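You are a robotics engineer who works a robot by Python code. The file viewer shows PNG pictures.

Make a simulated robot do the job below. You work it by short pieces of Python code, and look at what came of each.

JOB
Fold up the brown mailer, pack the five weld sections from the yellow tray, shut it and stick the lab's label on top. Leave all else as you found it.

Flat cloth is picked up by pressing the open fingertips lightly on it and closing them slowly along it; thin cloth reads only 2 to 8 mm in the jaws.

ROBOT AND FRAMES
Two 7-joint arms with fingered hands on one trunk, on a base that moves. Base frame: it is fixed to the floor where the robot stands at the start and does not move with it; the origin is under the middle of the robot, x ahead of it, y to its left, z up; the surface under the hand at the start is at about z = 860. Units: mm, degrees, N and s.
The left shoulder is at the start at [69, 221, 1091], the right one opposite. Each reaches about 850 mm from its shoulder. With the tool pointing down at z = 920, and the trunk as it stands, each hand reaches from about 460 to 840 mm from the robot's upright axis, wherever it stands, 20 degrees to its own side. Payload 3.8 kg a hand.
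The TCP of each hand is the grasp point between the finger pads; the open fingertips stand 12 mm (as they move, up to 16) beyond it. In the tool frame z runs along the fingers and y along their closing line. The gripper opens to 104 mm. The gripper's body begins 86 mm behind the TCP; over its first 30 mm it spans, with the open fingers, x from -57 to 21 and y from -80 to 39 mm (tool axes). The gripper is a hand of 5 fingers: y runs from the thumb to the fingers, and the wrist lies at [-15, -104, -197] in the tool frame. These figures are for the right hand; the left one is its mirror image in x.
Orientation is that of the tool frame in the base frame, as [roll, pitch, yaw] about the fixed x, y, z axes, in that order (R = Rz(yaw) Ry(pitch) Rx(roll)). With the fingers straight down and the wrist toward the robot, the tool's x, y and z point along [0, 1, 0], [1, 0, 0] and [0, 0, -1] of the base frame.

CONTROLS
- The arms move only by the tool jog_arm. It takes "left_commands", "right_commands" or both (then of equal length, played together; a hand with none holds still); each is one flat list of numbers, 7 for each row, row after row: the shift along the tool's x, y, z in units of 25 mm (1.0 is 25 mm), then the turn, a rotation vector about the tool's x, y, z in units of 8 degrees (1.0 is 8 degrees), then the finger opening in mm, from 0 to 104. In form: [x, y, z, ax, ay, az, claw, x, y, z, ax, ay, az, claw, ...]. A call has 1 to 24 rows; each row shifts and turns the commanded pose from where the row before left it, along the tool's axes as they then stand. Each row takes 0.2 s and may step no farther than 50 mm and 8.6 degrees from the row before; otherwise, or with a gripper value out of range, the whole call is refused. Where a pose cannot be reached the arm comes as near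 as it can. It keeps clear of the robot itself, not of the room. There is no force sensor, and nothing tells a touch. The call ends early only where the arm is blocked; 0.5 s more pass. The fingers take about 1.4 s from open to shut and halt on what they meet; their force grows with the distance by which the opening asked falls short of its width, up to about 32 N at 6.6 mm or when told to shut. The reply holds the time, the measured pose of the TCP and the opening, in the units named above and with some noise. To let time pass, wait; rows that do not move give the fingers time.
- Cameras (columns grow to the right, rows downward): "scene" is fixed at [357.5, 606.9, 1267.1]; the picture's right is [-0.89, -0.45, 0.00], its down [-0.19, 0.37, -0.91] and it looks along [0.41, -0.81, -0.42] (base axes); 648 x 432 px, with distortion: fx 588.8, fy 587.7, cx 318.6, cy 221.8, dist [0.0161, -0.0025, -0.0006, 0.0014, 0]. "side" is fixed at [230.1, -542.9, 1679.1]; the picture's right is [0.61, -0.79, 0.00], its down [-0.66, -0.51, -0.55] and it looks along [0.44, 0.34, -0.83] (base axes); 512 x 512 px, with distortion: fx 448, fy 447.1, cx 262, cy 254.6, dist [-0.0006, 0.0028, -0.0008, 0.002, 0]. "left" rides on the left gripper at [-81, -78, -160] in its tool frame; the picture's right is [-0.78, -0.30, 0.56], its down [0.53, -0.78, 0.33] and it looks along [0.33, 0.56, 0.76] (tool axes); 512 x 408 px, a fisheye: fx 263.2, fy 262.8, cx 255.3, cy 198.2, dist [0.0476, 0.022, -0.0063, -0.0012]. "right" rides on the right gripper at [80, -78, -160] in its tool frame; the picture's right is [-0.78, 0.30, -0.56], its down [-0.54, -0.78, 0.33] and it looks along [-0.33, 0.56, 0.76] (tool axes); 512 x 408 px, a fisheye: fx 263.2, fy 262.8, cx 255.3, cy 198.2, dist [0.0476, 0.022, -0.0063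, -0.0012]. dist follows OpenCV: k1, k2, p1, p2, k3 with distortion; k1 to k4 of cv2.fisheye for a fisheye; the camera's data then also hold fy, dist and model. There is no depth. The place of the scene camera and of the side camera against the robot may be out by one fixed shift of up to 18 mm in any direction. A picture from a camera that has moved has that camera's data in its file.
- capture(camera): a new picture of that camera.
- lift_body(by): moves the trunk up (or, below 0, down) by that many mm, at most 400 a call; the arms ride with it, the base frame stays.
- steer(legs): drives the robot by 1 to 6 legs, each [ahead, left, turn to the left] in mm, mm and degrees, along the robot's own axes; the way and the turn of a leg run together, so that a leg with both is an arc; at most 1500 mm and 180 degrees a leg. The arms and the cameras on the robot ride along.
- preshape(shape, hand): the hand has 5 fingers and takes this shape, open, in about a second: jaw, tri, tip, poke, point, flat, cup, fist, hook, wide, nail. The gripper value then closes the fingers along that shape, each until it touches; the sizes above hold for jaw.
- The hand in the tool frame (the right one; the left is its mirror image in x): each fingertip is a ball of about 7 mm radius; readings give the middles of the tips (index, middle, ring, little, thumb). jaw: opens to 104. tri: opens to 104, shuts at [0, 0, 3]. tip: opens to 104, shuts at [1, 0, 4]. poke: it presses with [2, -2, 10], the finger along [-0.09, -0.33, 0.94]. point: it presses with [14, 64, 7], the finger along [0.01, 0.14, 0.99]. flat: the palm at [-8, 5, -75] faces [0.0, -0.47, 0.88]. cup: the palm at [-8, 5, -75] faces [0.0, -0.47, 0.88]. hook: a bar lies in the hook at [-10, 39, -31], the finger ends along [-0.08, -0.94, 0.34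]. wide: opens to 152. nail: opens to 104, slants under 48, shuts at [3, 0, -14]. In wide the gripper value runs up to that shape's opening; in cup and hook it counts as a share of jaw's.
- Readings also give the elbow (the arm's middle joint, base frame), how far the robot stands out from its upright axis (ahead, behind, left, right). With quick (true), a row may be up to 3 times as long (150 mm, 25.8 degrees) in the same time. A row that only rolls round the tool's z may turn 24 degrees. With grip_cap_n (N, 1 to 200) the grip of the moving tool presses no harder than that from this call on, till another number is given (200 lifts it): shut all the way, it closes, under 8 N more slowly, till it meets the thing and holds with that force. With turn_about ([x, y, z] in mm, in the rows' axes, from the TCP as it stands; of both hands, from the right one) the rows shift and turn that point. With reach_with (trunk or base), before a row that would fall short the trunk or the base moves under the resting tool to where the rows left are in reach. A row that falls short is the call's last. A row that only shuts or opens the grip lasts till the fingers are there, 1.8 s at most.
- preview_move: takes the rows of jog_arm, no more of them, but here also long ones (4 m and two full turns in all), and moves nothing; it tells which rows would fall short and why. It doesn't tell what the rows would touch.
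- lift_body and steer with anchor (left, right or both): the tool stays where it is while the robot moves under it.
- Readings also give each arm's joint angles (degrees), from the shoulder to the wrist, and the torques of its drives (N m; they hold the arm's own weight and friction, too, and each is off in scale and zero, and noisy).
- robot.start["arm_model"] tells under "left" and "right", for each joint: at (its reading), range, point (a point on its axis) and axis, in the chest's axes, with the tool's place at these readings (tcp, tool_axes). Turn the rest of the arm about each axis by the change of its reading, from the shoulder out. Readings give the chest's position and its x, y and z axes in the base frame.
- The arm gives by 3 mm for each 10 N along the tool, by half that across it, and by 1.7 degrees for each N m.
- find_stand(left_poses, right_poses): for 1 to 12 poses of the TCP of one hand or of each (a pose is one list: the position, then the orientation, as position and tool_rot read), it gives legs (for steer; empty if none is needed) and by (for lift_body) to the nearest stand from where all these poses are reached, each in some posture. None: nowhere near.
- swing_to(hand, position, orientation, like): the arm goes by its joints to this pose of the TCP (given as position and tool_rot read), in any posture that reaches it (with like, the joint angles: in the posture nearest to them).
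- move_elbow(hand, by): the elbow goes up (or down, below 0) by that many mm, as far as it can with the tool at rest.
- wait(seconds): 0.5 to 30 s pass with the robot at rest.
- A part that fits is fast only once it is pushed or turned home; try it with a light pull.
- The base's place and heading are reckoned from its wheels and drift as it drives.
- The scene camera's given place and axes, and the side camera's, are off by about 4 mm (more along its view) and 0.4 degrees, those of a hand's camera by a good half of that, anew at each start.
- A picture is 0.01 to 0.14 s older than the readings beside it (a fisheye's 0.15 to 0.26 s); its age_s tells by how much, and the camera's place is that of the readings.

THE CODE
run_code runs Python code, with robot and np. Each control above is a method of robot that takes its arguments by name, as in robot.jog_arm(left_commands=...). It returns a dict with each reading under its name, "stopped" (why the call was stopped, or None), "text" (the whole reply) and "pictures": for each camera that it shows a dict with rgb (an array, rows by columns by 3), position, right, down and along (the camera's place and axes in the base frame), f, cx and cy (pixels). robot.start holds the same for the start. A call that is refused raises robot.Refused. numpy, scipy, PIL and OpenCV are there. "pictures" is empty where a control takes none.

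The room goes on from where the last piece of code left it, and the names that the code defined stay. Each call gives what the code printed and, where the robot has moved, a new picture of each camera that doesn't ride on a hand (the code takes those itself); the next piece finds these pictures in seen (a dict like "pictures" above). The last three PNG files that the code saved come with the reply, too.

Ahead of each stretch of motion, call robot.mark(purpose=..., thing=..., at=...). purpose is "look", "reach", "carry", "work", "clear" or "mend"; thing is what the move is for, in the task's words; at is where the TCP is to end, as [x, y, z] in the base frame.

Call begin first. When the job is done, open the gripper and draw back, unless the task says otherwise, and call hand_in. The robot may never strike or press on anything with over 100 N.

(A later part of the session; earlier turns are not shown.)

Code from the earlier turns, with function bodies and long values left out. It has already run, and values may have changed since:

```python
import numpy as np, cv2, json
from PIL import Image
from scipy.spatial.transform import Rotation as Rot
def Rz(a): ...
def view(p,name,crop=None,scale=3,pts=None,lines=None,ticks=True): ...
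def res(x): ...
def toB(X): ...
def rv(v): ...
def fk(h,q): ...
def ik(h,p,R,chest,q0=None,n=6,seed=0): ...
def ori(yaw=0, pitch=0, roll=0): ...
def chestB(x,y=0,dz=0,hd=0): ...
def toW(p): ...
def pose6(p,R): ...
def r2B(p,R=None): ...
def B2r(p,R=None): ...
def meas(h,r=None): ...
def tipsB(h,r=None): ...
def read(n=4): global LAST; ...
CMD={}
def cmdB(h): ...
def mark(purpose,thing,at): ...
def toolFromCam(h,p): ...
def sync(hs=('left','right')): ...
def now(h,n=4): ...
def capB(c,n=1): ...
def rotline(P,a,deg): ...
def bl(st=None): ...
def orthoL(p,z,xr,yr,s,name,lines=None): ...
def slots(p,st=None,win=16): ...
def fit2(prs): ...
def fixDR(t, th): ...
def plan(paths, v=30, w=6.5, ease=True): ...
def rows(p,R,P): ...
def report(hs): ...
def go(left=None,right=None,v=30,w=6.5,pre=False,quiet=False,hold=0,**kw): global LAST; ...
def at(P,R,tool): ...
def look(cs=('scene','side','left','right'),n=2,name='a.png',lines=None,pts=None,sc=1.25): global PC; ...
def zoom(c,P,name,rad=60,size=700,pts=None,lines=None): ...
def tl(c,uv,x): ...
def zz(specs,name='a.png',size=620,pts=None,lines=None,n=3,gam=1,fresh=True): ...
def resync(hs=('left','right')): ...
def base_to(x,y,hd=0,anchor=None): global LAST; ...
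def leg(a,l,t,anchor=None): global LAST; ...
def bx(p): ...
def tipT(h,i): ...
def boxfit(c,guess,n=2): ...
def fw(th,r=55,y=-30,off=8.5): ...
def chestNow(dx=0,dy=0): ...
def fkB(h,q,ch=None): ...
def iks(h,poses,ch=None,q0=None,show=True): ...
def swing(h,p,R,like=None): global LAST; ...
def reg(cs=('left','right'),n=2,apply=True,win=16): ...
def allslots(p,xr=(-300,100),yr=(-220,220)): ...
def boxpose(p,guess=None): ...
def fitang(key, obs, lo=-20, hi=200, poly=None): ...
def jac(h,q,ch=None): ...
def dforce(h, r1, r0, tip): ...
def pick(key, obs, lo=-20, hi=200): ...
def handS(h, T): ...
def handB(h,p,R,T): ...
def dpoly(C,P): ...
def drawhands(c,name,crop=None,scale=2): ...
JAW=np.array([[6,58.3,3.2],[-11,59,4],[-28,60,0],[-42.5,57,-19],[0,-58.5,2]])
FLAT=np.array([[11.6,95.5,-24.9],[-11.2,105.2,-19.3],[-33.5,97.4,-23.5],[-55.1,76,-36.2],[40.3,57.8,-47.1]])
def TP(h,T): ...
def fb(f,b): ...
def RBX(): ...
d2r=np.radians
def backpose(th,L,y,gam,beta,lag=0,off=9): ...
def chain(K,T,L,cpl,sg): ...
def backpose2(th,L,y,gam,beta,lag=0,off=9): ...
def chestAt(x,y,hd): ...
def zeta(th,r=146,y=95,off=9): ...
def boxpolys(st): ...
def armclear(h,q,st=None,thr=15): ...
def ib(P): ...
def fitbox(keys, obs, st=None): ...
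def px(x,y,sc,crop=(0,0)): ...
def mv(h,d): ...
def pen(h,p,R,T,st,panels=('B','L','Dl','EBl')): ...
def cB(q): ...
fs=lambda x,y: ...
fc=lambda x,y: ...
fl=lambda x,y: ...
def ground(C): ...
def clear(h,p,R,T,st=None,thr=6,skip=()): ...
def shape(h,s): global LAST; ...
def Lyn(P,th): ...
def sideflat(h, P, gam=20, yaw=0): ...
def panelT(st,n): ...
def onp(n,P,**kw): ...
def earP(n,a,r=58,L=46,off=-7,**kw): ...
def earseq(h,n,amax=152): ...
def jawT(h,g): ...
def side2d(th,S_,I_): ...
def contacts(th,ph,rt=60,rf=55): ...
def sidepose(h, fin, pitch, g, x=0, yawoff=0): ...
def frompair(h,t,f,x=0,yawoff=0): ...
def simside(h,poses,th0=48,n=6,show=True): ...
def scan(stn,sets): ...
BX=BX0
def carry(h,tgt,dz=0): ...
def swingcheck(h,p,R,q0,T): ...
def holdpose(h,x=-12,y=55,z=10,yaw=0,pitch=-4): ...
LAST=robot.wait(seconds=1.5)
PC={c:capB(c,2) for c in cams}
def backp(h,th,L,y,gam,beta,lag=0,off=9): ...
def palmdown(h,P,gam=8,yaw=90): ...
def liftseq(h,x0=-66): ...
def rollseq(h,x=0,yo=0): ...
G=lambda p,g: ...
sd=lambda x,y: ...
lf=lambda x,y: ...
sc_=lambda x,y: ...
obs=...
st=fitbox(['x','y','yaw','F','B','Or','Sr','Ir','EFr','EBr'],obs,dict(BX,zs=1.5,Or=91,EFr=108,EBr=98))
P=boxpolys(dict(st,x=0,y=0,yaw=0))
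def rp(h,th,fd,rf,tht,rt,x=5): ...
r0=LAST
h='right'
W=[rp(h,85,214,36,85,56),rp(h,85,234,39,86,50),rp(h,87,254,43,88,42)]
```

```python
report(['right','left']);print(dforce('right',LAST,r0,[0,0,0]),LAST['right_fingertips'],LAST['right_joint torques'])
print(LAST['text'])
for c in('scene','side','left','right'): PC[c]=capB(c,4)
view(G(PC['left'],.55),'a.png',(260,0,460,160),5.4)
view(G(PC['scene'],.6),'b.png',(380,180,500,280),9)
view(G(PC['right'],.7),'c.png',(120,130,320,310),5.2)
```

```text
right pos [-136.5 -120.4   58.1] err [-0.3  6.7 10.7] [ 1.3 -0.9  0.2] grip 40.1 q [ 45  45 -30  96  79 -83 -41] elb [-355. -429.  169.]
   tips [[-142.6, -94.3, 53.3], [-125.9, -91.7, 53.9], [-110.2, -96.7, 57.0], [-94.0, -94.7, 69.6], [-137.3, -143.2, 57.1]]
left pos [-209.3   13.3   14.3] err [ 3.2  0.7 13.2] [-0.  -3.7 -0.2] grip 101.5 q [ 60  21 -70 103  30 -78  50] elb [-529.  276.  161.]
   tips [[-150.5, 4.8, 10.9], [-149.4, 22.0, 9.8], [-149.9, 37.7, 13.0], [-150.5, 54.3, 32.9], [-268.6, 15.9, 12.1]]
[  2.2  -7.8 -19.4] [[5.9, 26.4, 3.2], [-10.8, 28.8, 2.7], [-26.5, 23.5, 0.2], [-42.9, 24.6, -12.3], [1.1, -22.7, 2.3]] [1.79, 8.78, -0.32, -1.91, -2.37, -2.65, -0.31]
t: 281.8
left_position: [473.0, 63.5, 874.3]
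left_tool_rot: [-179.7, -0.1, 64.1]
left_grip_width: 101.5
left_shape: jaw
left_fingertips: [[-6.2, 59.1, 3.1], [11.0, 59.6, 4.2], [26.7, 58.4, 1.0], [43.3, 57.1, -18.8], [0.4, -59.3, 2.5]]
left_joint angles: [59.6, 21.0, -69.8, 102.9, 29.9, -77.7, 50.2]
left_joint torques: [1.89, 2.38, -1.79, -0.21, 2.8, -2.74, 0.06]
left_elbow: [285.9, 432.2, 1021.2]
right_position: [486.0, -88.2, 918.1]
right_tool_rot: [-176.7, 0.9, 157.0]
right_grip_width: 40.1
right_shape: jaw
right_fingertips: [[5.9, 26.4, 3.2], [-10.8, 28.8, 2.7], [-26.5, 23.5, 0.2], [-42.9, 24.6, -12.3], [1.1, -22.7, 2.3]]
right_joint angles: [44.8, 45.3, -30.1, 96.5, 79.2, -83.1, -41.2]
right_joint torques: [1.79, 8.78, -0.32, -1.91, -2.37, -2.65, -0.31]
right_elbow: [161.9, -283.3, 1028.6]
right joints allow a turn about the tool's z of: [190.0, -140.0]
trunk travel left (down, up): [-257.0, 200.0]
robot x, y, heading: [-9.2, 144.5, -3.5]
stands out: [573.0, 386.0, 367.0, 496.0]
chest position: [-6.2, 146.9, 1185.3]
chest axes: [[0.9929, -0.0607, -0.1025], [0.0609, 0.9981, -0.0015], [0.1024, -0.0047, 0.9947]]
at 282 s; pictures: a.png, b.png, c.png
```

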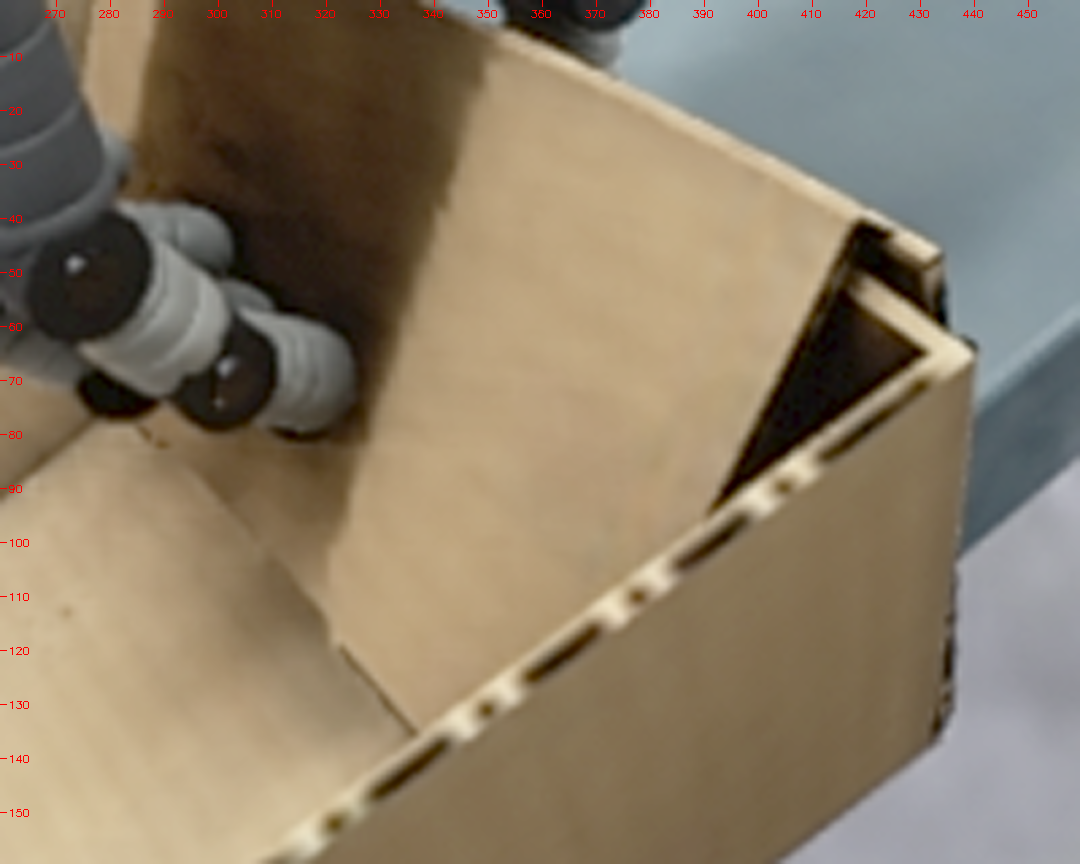

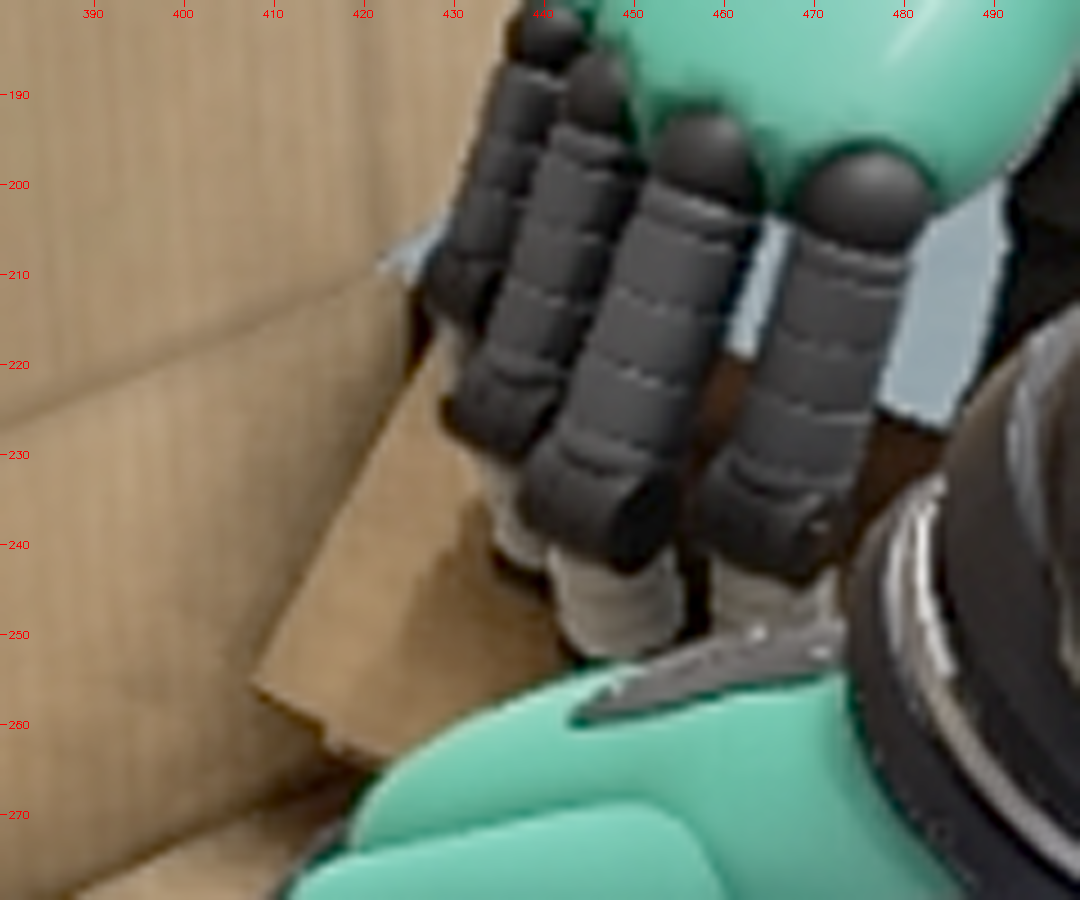

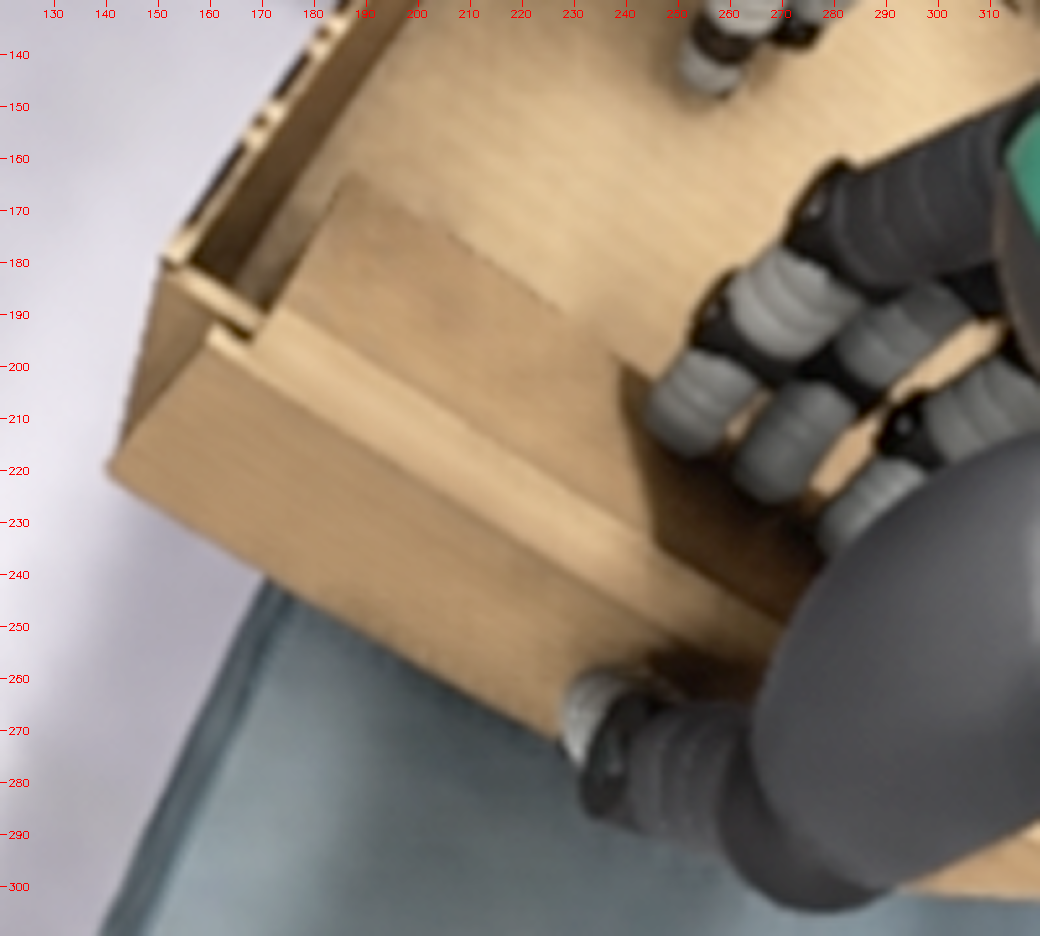

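```python
rt_=lambda x,y:px(x,y,5.2,(120,130));lf=lambda x,y:px(x,y,5.4,(260,0));sc_=lambda x,y:px(x,y,9,(380,180))
for c,obs in(('right',[('right',rt_(110,466),'Or',0),('right',rt_(214,338),'Or',1),('right',rt_(352,178),'Ir',1),('right',rt_(252,340),'Ir',0),('right',rt_(172,258),'F',1),('right',rt_(560,745),'Or',(0,3)),('right',rt_(570,540),'Or',(1,2))]),
 ('left',[('left',lf(932,738),'F',0),('left',lf(958,355),'F',1),('left',lf(934,262),'Or',1),('left',lf(862,230),'Ir',0),('left',lf(718,505),'Ir',(0,1)),('left',lf(250,535),'Ir',(1,2)),('scene',sc_(255,688),'Ir',2)])):
    st=fitbox(['x','y','F','Or','Sr','Ir'],obs,dict(BX,zs=1.5,Or=88,Sr=45,Ir=95))
    t=(tipsB('right')-[st['x'],st['y'],0])@Rz(st['yaw']);P=side2d(st['Or'],st['Sr'],st['Ir']);print(np.round(P,1).tolist(),t.round(1).tolist())
    e=(P[1]-P[0])/77;print('thumb gap',(np.array([-t[4,1],t[4,2]])-P[0])@[e[1],-e[0]]-8.5)
    e=(P[3]-P[2])/77.5;print('finger gaps',[round((np.array([-q[1],q[2]])-P[2])@[e[1],-e[0]]-8.5,1) for q in t[:4]])
    if c=='right': st1=st
zz([('scene',bx((20,-80,60)),90),('side',bx((-10,-90,60)),80),('right',bx((-40,-110,70)),90),('left',bx((-50,-100,60)),80)],size=680,lines=bl(st1),fresh=False,gam=.7)
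```

```text
{'x': -132.9, 'y': -10.8, 'F': 82.8, 'Or': 90.1, 'Sr': -13.8, 'Ir': 148.2} res [-1.1  0.9  1.1 -1.6 -0.3 -0.2  0.5  0.3  0.1 -0.1  1.3 -2.1]
[[123.0, 1.5], [122.9, 78.5], [124.4, 84.8], [69.1, 30.5]] [[-10.4, -83.4, 53.3], [6.3, -81.0, 53.9], [21.9, -86.1, 57.0], [38.1, -84.2, 69.6], [-5.5, -132.4, 57.1]]
thumb gap 0.9915313131816141
finger gaps [np.float64(-2.3), np.float64(-0.1), np.float64(-1.5), np.float64(8.9)]
{'x': -130.5, 'y': -11.5, 'F': 82.4, 'Or': 88.7, 'Sr': 42.2, 'Ir': 94.4} res [-2.8  1.1  1.3 -1.6 -0.2  0.4  0.5 -0.1  0.6  0.  -1.2  0.5]
[[123.0, 1.5], [124.7, 78.5], [120.5, 83.4], [66.0, 28.3]] [[-12.8, -82.7, 53.3], [3.9, -80.2, 53.9], [19.5, -85.3, 57.0], [35.7, -83.5, 69.6], [-7.9, -131.7, 57.1]]
thumb gap -1.089897714825982
finger gaps [np.float64(-2.8), np.float64(-0.6), np.float64(-2.1), np.float64(8.1)]
at 282 s; pictures: a.png
```

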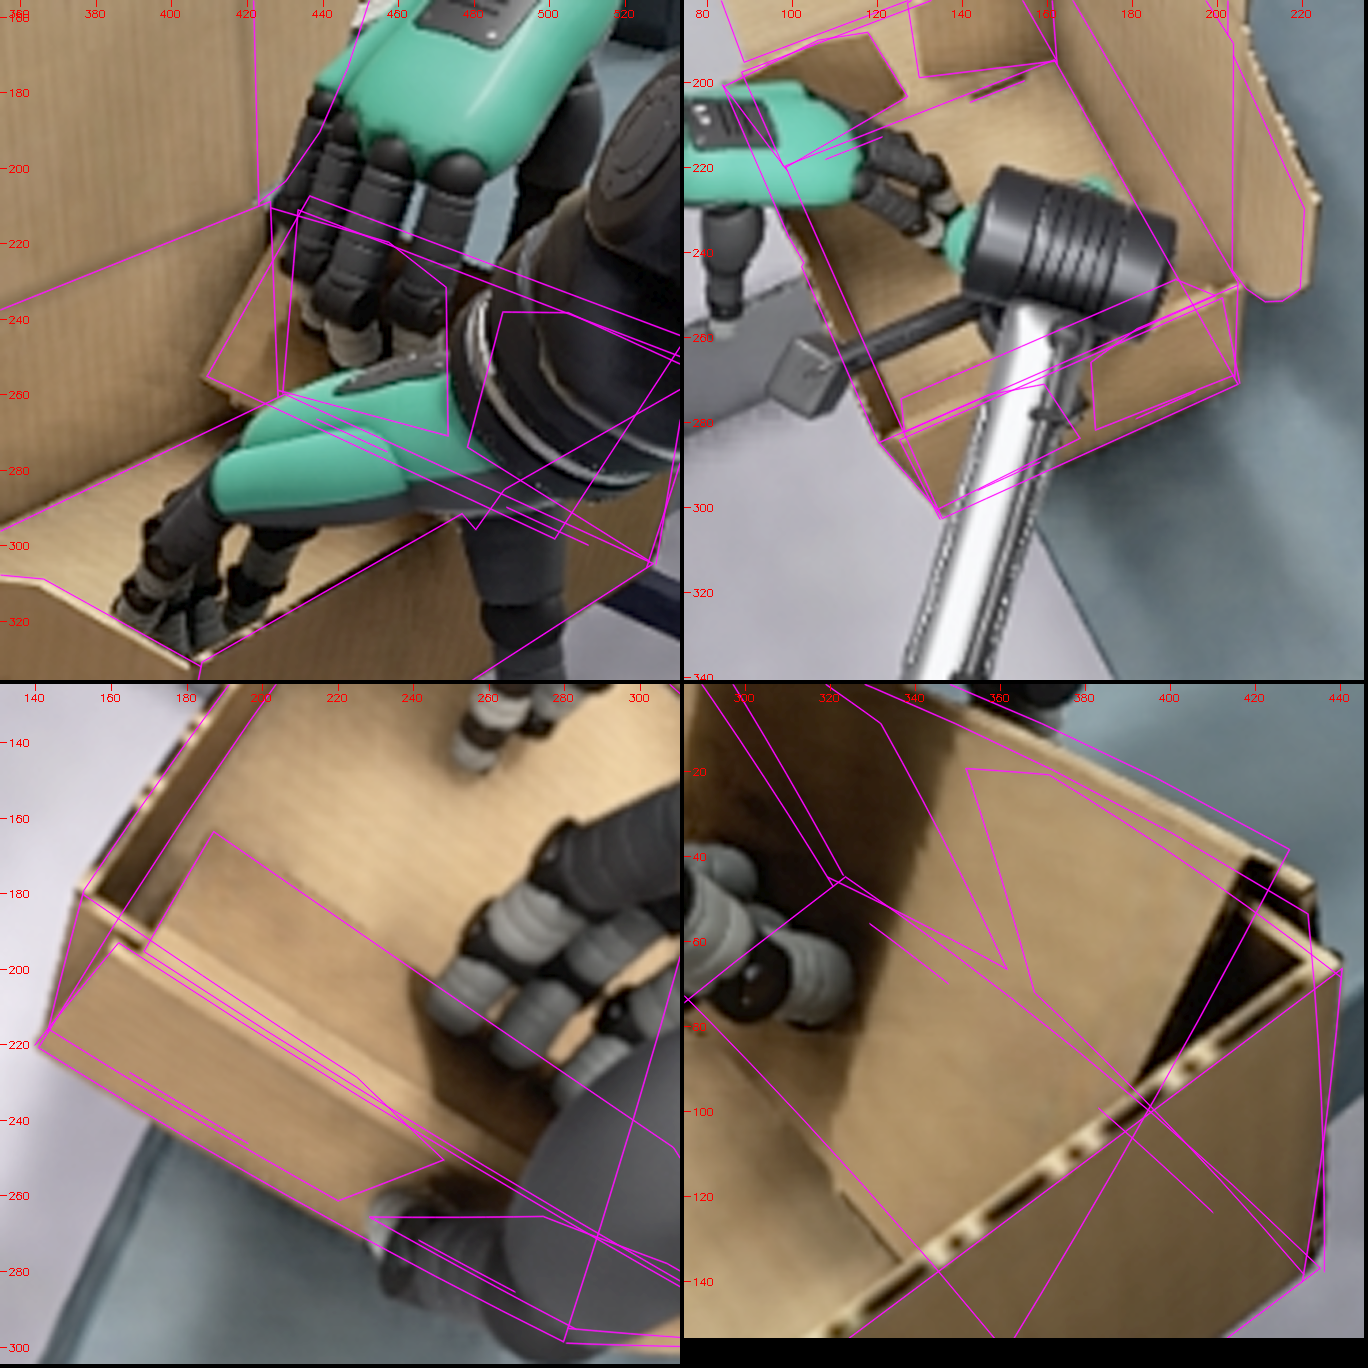

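```python
BX.update(x=-131.2,y=-11,F=83,B=81,Or=88,Sr=42,Ir=80)
def palmdown(h,P,gam=8,yaw=90,roll=0):
    s=1 if h=='left' else -1;R=RBX()@ori(-s*yaw,36.87-gam);f=R@np.array([0,.8,.6]);R=rv(f*d2r(roll)*-s)@R;return at(bx(P),R,TP(h,FLAT)[1]),R
h='left';T=TP(h,FLAT)
p,R=palmdown(h,(20,100,70),8,90,8);print('roll check',ib(p+T@R.T).round().tolist())
l1=holdpose(h,-17,45,98,5,-2);l2=palmdown(h,(-25,150,150),10,85)
el=[((-27,98,100),81,83),((-27,98,76),81,84),((-10,98,69),81,92),((-8,98,100),80,86),((35,100,100),80,85),((35,100,78),81,85),((19,100,69),91,85)]
pl=[palmdown(h,P,8,90,8 if i>3 else -6) for i,(P,_,_) in enumerate(el)]
o=iks(h,[l1,l2]+pl)
a,b=l1,l2
for f in(0,.25,.5,.75,1):
    p=a[0]+(b[0]-a[0])*f;R=a[1]@rv(Rot.from_matrix(a[1].T@b[1]).as_rotvec()*f);print(f,clear(h,p,R,TP(h,JAW),BX,20))
for (p,R),(e,q),(P,b,f) in zip(pl,o[2:],el): print(b,f,round(e),clear(h,p,R,T,dict(BX,B=b,F=f),6),'|',armclear(h,q,dict(BX,B=b,F=f)))
Image.new('RGB',(4,4)).save('a.png')
```

```text
roll check [[-3.0, 111.0, 73.0], [20.0, 100.0, 70.0], [42.0, 109.0, 67.0], [63.0, 135.0, 65.0], [-32.0, 154.0, 79.0]]
   0.0 [ 66  21 -62 106  41 -87  44] elb [-512.  281.  194.]
   0.0 [  81   15  -57   16  120 -102 -103] elb [-472.  263.  264.]
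   6.3 [  78    8  -57   11  120  -98 -115] elb [-460.  229.  244.]
   10.8 [  75    8  -56   11  118  -96 -117] elb [-463.  228.  234.]
   22.2 [  75    7  -54   11  116  -93 -117] elb [-462.  226.  233.]
   17.7 [  78    7  -52   11  114  -96 -114] elb [-459.  227.  247.]
   47.0 [  79    6  -52   11  113  -93 -101] elb [-455.  223.  252.]
   50.7 [  77    6  -51   11  111  -91 -103] elb [-457.  222.  243.]
   42.8 [  76    6  -50   11  110  -93 -103] elb [-460.  223.  238.]
0 
0.25 
0.5 
0.75 
1 
81 83 6  | 
81 84 11 index3/EFl:-8 middle2/EFl:-6 index2/EFl:-4 middle3/EFl:-3 little3/EBl:-0 ring2/EFl:3 ring3/EFl:4 | 
81 92 22 little3/EBl:-8 index3/EFl:-8 ring2/EBl:-5 index2/EFl:-4 middle2/EFl:-2 middle3/EFl:0 ring3/EBl:2 | 
80 86 18  | 
80 85 47  | 
81 85 51 ring2/EBl:-8 ring3/EBl:-8 middle2/EBl:-6 middle3/EBl:1 index2/EBl:3 index3/EBl:4 little3/EBl:4 | 
91 85 43 ring2/EBl:-9 ring3/EBl:-8 middle2/EBl:-5 index3/EFl:-1 index2/EFl:-1 middle3/EBl:2 little3/EBl:4 |
at 282 s; pictures: none, as the robot has not moved
```

```python
rr=[rp('right',87,208,47,87,58),rp('right',90,240,47,91,45),rp('right',90,268,47,92,35)]
sets=[('R roll','right',rr),('R hold','right',[holdpose('right',-17,30)]),('L ears','left',[pl[0],pl[2],pl[5],pl[6]]),('L lift','left',[palmdown('left',(-101,188,10),8,44)]+liftseq('left')),('L roll','left',rollseq('left',5)[::3]),('L hold','left',[holdpose('left',-17,30)])]
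for stn in((-680,-40,5),(-680,0,0),(-680,-40,-10),(-680,40,-10),(-660,0,-15),(-680,80,-15)): scan(stn,sets)
Image.new('RGB',(4,4)).save('a.png')
```

```text
(-680, -40, 5)
   R roll e0 q4 82..83 q6 -85 elbz 180
   R hold e0 q4 112..112 q6 -95 elbz 144
   L ears e0 q4 23..66 q6 -95 elbz 163
   L lift e0 q4 81..114 q6 14 elbz 228
   L roll e9 q4 10..71 q6 -107 elbz 185
   L hold e0 q4 109..109 q6 -90 elbz 152
(-680, 0, 0)
   R roll e0 q4 76..77 q6 -85 elbz 192
   R hold e0 q4 112..112 q6 -92 elbz 143
   L ears e0 q4 47..76 q6 -85 elbz 160
   L lift e0 q4 90..120 q6 9 elbz 246
   L roll e0 q4 39..78 q6 -99 elbz 148
   L hold e0 q4 109..109 q6 -93 elbz 152
(-680, -40, -10)
   R roll e0 q4 61..62 q6 -82 elbz 210
   R hold e0 q4 99..99 q6 -88 elbz 166
   L ears e0 q4 57..82 q6 -87 elbz 166
   L lift e0 q4 95..119 q6 26 elbz 316
   L roll e0 q4 44..90 q6 -102 elbz 155
   L hold e0 q4 122..122 q6 -94 elbz 148
(-680, 40, -10)
   R roll e0 q4 61..62 q6 -86 elbz 213
   R hold e0 q4 107..107 q6 -86 elbz 161
   L ears e0 q4 66..89 q6 -79 elbz 147
   L lift e0 q4 101..127 q6 11 elbz 282
   L roll e0 q4 62..89 q6 -89 elbz 134
   L hold e0 q4 112..112 q6 -98 elbz 149
(-660, 0, -15)
   R roll e0 q4 62..63 q6 -84 elbz 207
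   R hold e0 q4 104..104 q6 -88 elbz 160
   L ears e0 q4 75..95 q6 -81 elbz 151
   L lift e67 q4 119..127 q6 -49 elbz 322
   L roll e0 q4 67..100 q6 -90 elbz 156
   L hold e0 q4 125..125 q6 -99 elbz 150
(-680, 80, -15)
   R roll e0 q4 48..53 q6 -89 elbz 231
   R hold e0 q4 105..105 q6 -84 elbz 154
   L ears e0 q4 74..96 q6 -70 elbz 163
   L lift e0 q4 107..131 q6 -32 elbz 194
   L roll e0 q4 73..93 q6 -87 elbz 119
   L hold e0 q4 111..111 q6 -101 elbz 142
at 282 s; pictures: none, as the robot has not moved
```

```python
w=rp('right',87,210,46,88,58);print(ib(w[0]+jawT('right',w[2])@w[1].T).round(1)[[1,4]].tolist(),round(w[2]))
l0=holdpose('left',-17,31,25,0,-4);l1=holdpose('left',-17,50,100,5,0)
mark('reach',"mailer's left ears",l1[0])
go(right=[w,None],left=[(*l0,104),(*l1,104)],v=25,quiet=True);print(ib(tipsB('right')).round(1).tolist(),LAST['right_grip_width'])
base_to(-685,28,-5,anchor='both');report(['left','right'])
look(lines=bl(),n=2)
```

```text
[[5.0, -77.4, 66.2], [-6.0, -135.0, 63.4]] 43
[[-12.3, -78.0, 67.7], [5.7, -76.8, 67.3], [21.8, -77.0, 72.1], [37.3, -76.8, 83.8], [-5.8, -134.7, 61.1]] 44.1
base None [-678.1   31.3    0. ] -4.2
left pos [-209.    40.9  105. ] err [-0.7  8.4  1. ] [ 0.2 -0.2  1.1] grip 101.7 q [  63   32  -61  120   33 -100   67] elb [-388.  361.  193.]
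   tips [[-150.4, 31.2, 102.1], [-148.8, 48.4, 101.0], [-149.1, 64.1, 104.3], [-149.5, 80.7, 124.2], [-268.2, 44.9, 102.3]]
right pos [-131.8 -107.6   68.4] err [ 4.4 10.1 -1.1] [0.1 0.1 1. ] grip 43.9 q [ 61  24 -37  67  87 -91 -68] elb [-424. -313.  184.]
   tips [[-138.5, -78.9, 68.0], [-121.3, -78.1, 67.7], [-105.2, -77.9, 72.4], [-89.7, -77.3, 84.1], [-131.4, -136.2, 61.3]]
at 288 s; pictures: scene, side, a.png
```

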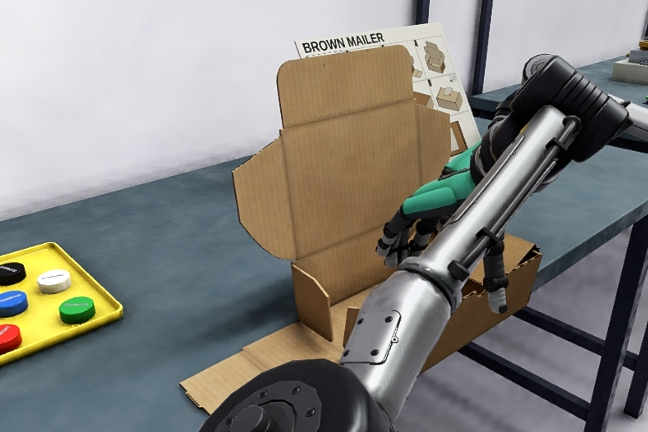

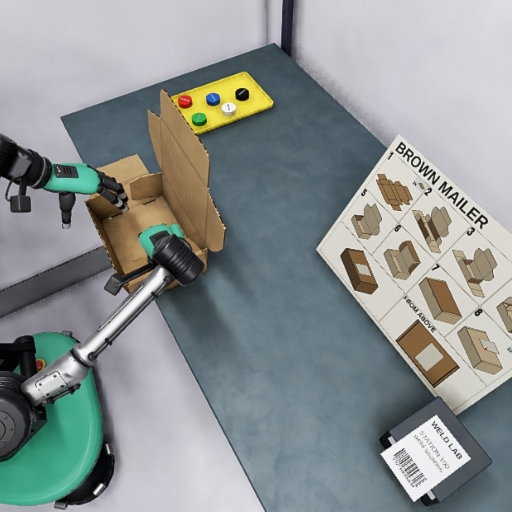

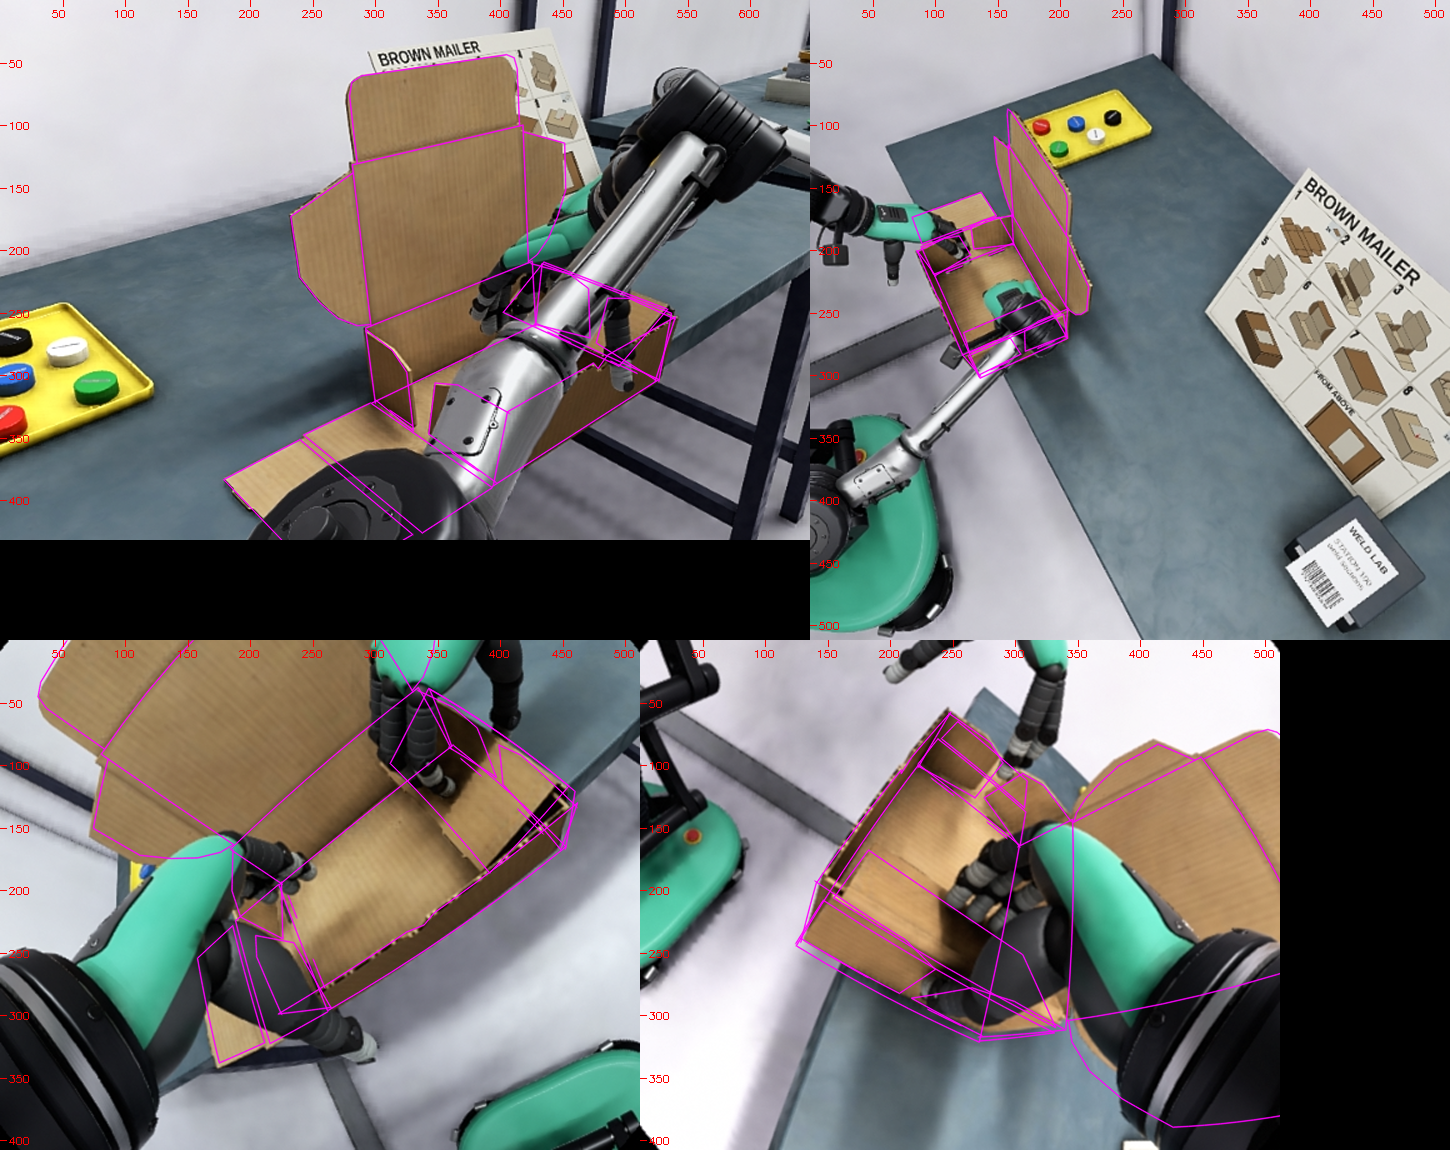

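```python
keep={h:cmdB(h) for h in('left','right')}
fixDR(np.array([BX['x']+1,BX['y']+9.8]),BX['yaw']+1.05)
for h in keep: CMD[h]=B2r(*keep[h])
report(['left','right'])
for c in('scene','side','left','right'): PC[c]=capB(c,4)
L_=bl(dict(BX,zs=1.5))
view(G(PC['left'],.8),'a.png',(150,20,480,350),3.3,lines=L_)
view(G(PC['side'],.9),'b.png',(70,140,240,310),6,lines=L_)
view(G(PC['right'],.8),'c.png',(110,40,360,290),4,lines=L_)
```

```text
left pos [-209.2   32.6  105. ] err [-0.9  0.   1. ] [ 0.2 -0.2  0. ] grip 101.7 q [  63   32  -61  120   33 -100   67] elb [-382.  356.  193.]
   tips [[-150.8, 21.8, 102.1], [-148.9, 38.9, 101.0], [-148.9, 54.6, 104.3], [-149.0, 71.2, 124.2], [-268.3, 37.6, 102.3]]
right pos [-134.8 -117.3   68.4] err [ 1.5  0.3 -1.1] [ 0.1  0.1 -0.1] grip 43.9 q [ 61  24 -37  67  87 -91 -68] elb [-431. -317.  184.]
   tips [[-140.9, -88.5, 68.0], [-123.7, -88.0, 67.7], [-107.6, -88.1, 72.4], [-92.1, -87.8, 84.1], [-134.9, -146.0, 61.3]]
at 288 s; pictures: a.png, b.png, c.png
```

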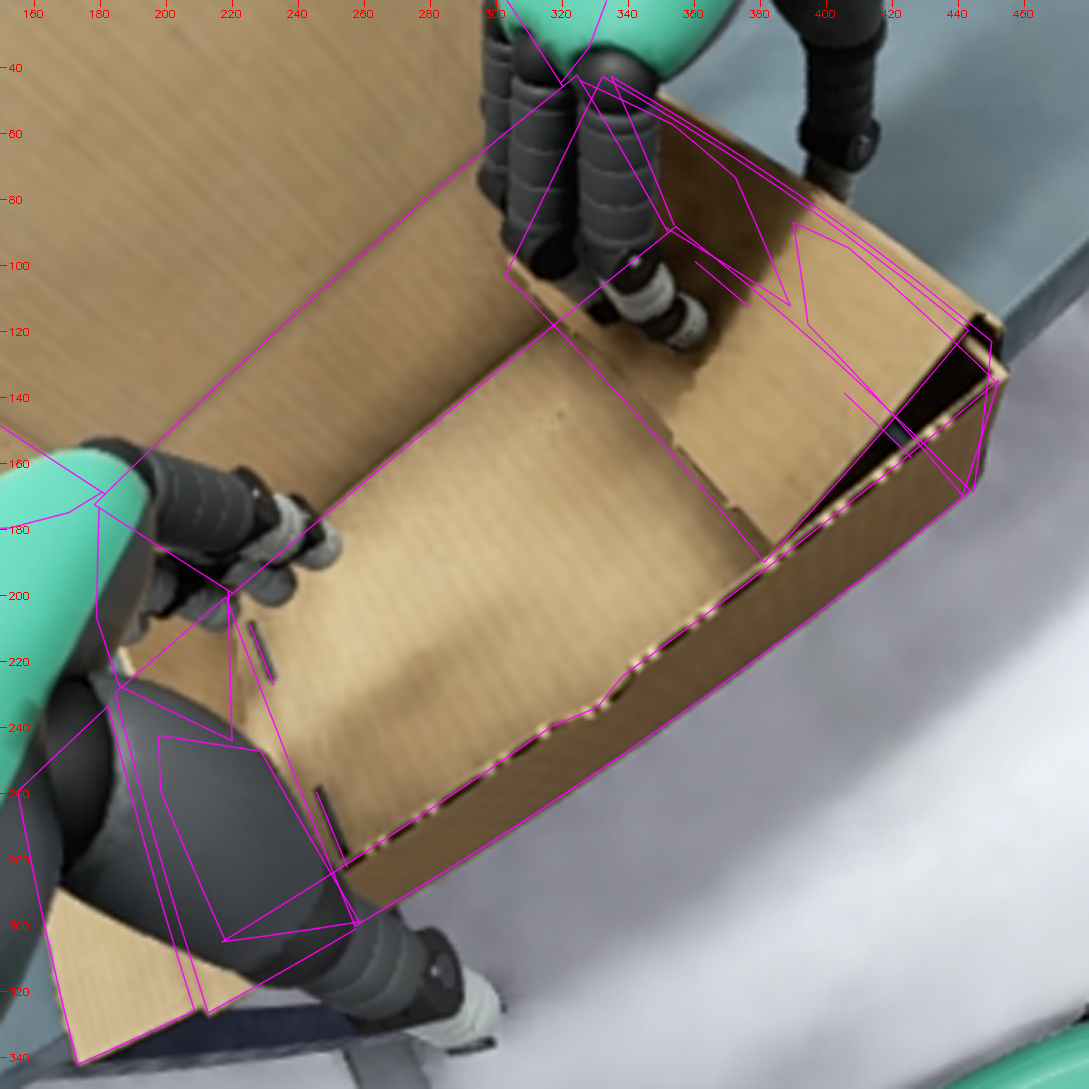

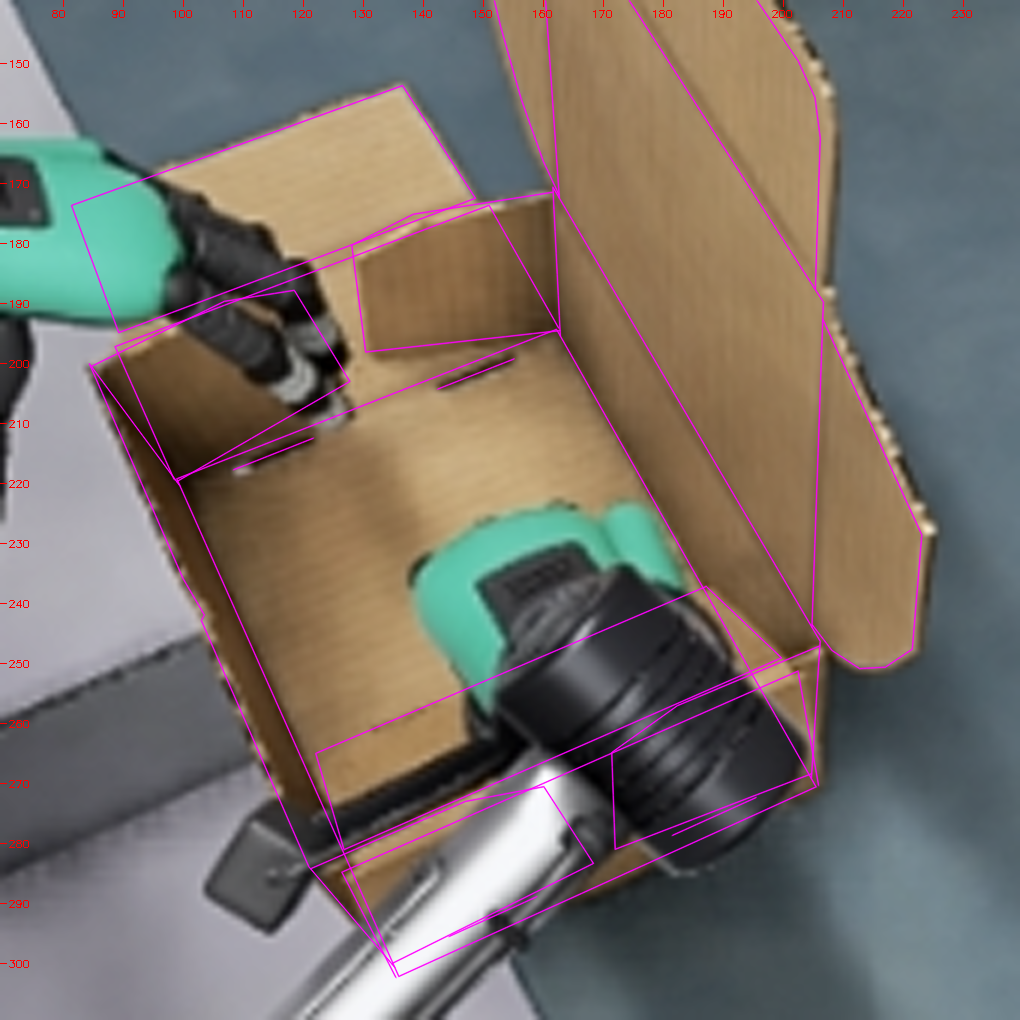

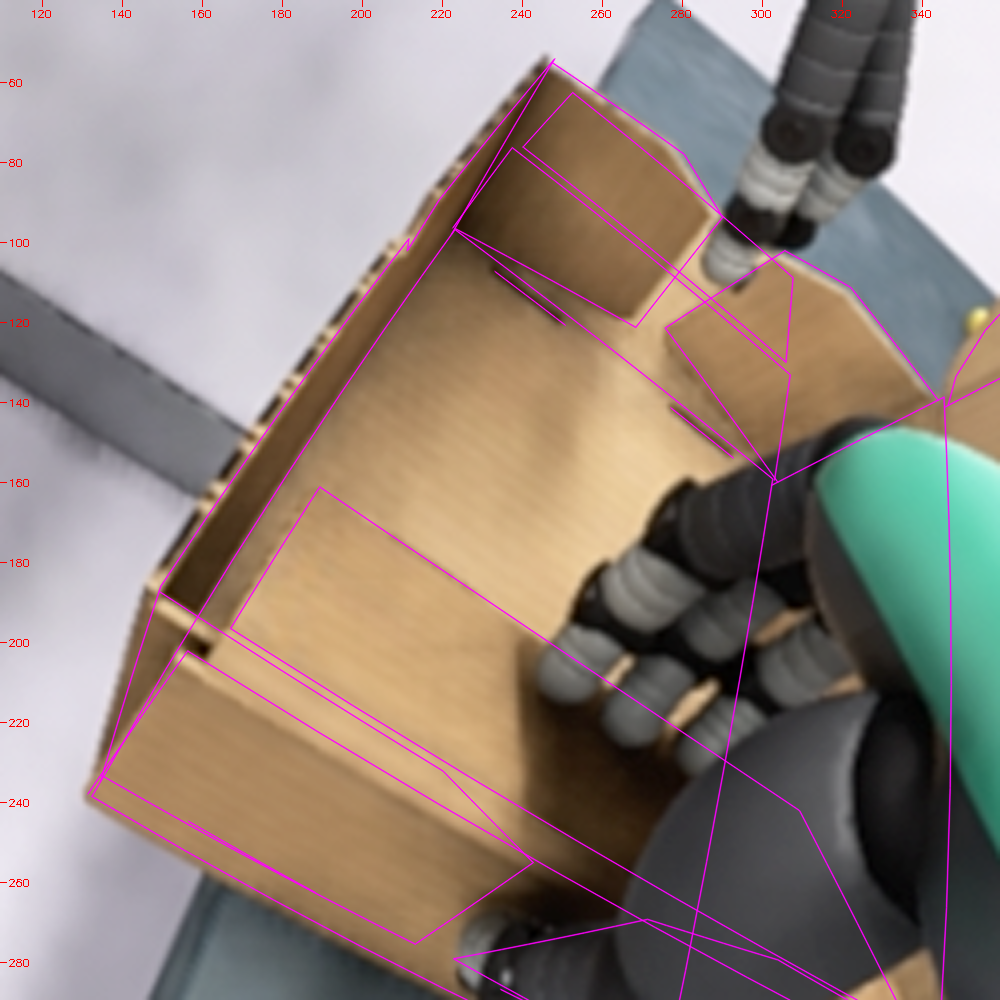

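```python
h='left';T=TP(h,FLAT)
l2=palmdown(h,(-25,135,140),10,88)
el=[((-28,102,100),81,82),((-28,102,79),81,83),((-12,102,71),81,92),((-8,102,100),80,86),((34,101,100),80,85),((34,101,80),81,85),((19,101,71),91,85)]
pl=[palmdown(h,P,8,90,8 if i>3 else -4) for i,(P,_,_) in enumerate(el)]
o=iks(h,[l2]+pl)
print('jaw at l2',clear(h,*l2,TP(h,JAW),BX,25))
for (p,R),(e,q),(P,b,f) in zip(pl,o[1:],el): print(b,f,round(e),clear(h,p,R,T,dict(BX,B=b,F=f),6),'|',armclear(h,q,dict(BX,B=b,F=f)))
go(left=[(*x,104) for x in [l2]+pl],pre=True);Image.new('RGB',(4,4)).save('a.png')
```

```text
0.0 [ 51  63 -49  87 134 -67 -81] elb [-480.  486.  226.]
   0.0 [ 48  57 -50  83 132 -64 -89] elb [-468.  467.  199.]
   0.0 [ 47  55 -51  81 132 -64 -92] elb [-468.  462.  192.]
   0.0 [ 49  52 -51  75 131 -66 -93] elb [-455.  449.  186.]
   0.0 [ 51  53 -51  77 131 -67 -89] elb [-453.  453.  196.]
   0.0 [ 59  45 -54  61 131 -76 -81] elb [-415.  417.  199.]
   0.0 [ 58  43 -55  58 131 -76 -84] elb [-414.  411.  192.]
   0.0 [ 55  46 -54  63 131 -74 -84] elb [-426.  422.  188.]
jaw at l2 
81 82 0  | 
81 83 0 index3/EFl:-6 middle2/EFl:-5 middle3/EFl:-4 index2/EFl:0 little3/EBl:1 ring3/EFl:4 ring2/EFl:5 | 
81 92 0 index3/EFl:-6 little3/EBl:-4 ring2/EBl:-4 middle2/EFl:-2 middle3/EFl:-1 ring3/EBl:-1 index2/EFl:-0 | 
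80 86 0  | 
80 85 0  | 
81 85 0 ring2/EBl:-8 ring3/EBl:-7 middle2/EBl:-4 middle3/EBl:1 index2/EBl:5 little3/EBl:5 index3/EBl:5 | 
91 85 0 ring2/EBl:-8 ring3/EBl:-7 middle2/EBl:-4 index3/EFl:1 index2/EFl:1 middle3/EBl:2 little3/EBl:4 | 
22 rows; every row is in reach
left fingertips at the last pose, as now bent (base frame): [[585.0, 142.0, 894.0], [600.0, 135.0, 891.0], [616.0, 131.0, 892.0], [637.0, 135.0, 905.0], [621.0, 240.0, 838.0]]
at 288 s; pictures: scene, side
```

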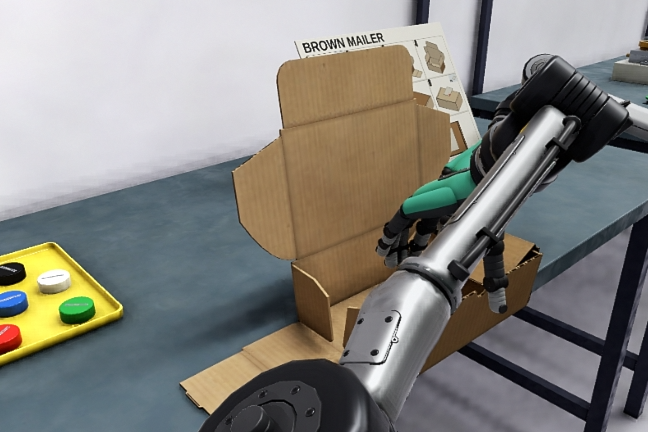

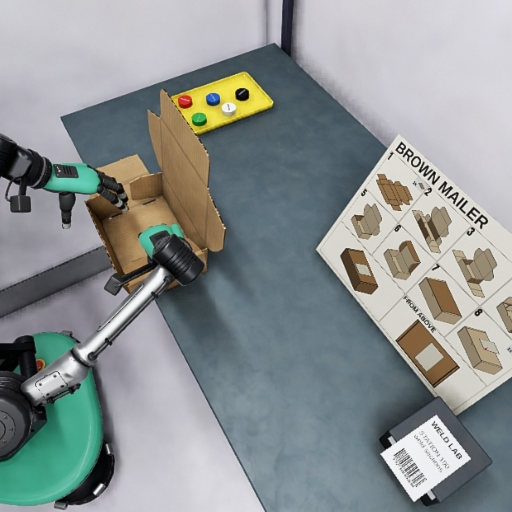

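```python
h='left';T=TP(h,FLAT)
a=cmdB(h);b=l2;bad=[clear(h,a[0]+(b[0]-a[0])*f,a[1]@rv(Rot.from_matrix(a[1].T@b[1]).as_rotvec()*f),TP(h,JAW),BX,8) for f in np.linspace(0,1,9)];print(bad)
assert not any(bad)
go(left=[(*l2,104)],v=40,w=8,quiet=True);shape(h,'flat')
mark('work',"mailer's walls, by pressing the left ears down",pl[-1][0])
go(left=[(*x,104) for x in pl[:3]],v=20,quiet=True);PF=capB('right',1);print(ib(tipsB(h)).round(1).tolist())
go(left=[(*x,104) for x in pl[3:]],v=22,quiet=True);print(ib(tipsB(h)).round(1).tolist())
zz([('scene',bx((20,20,100)),160),('side',bx((0,0,60)),100),('right',bx((-20,20,60)),130),('left',bx((0,0,60)),160)],size=680,lines=bl(dict(BX,zs=1.5,B=90,F=85)),n=2,gam=.8)
view(G(PF,.8),'b.png',(110,40,360,290),3,lines=bl(dict(BX,zs=1.5,F=90)))
```

```text
['', '', '', '', '', '', '', '', '']
[[-37.6, 113.4, 78.2], [-13.8, 102.6, 78.9], [7.8, 111.5, 79.5], [30.9, 136.9, 80.7], [-63.6, 158.7, 74.1]]
[[-5.1, 112.0, 76.8], [18.2, 101.7, 75.9], [38.5, 110.9, 76.6], [61.6, 137.3, 69.5], [-32.9, 156.6, 81.9]]
at 295 s; pictures: scene, side, a.png, b.png
```

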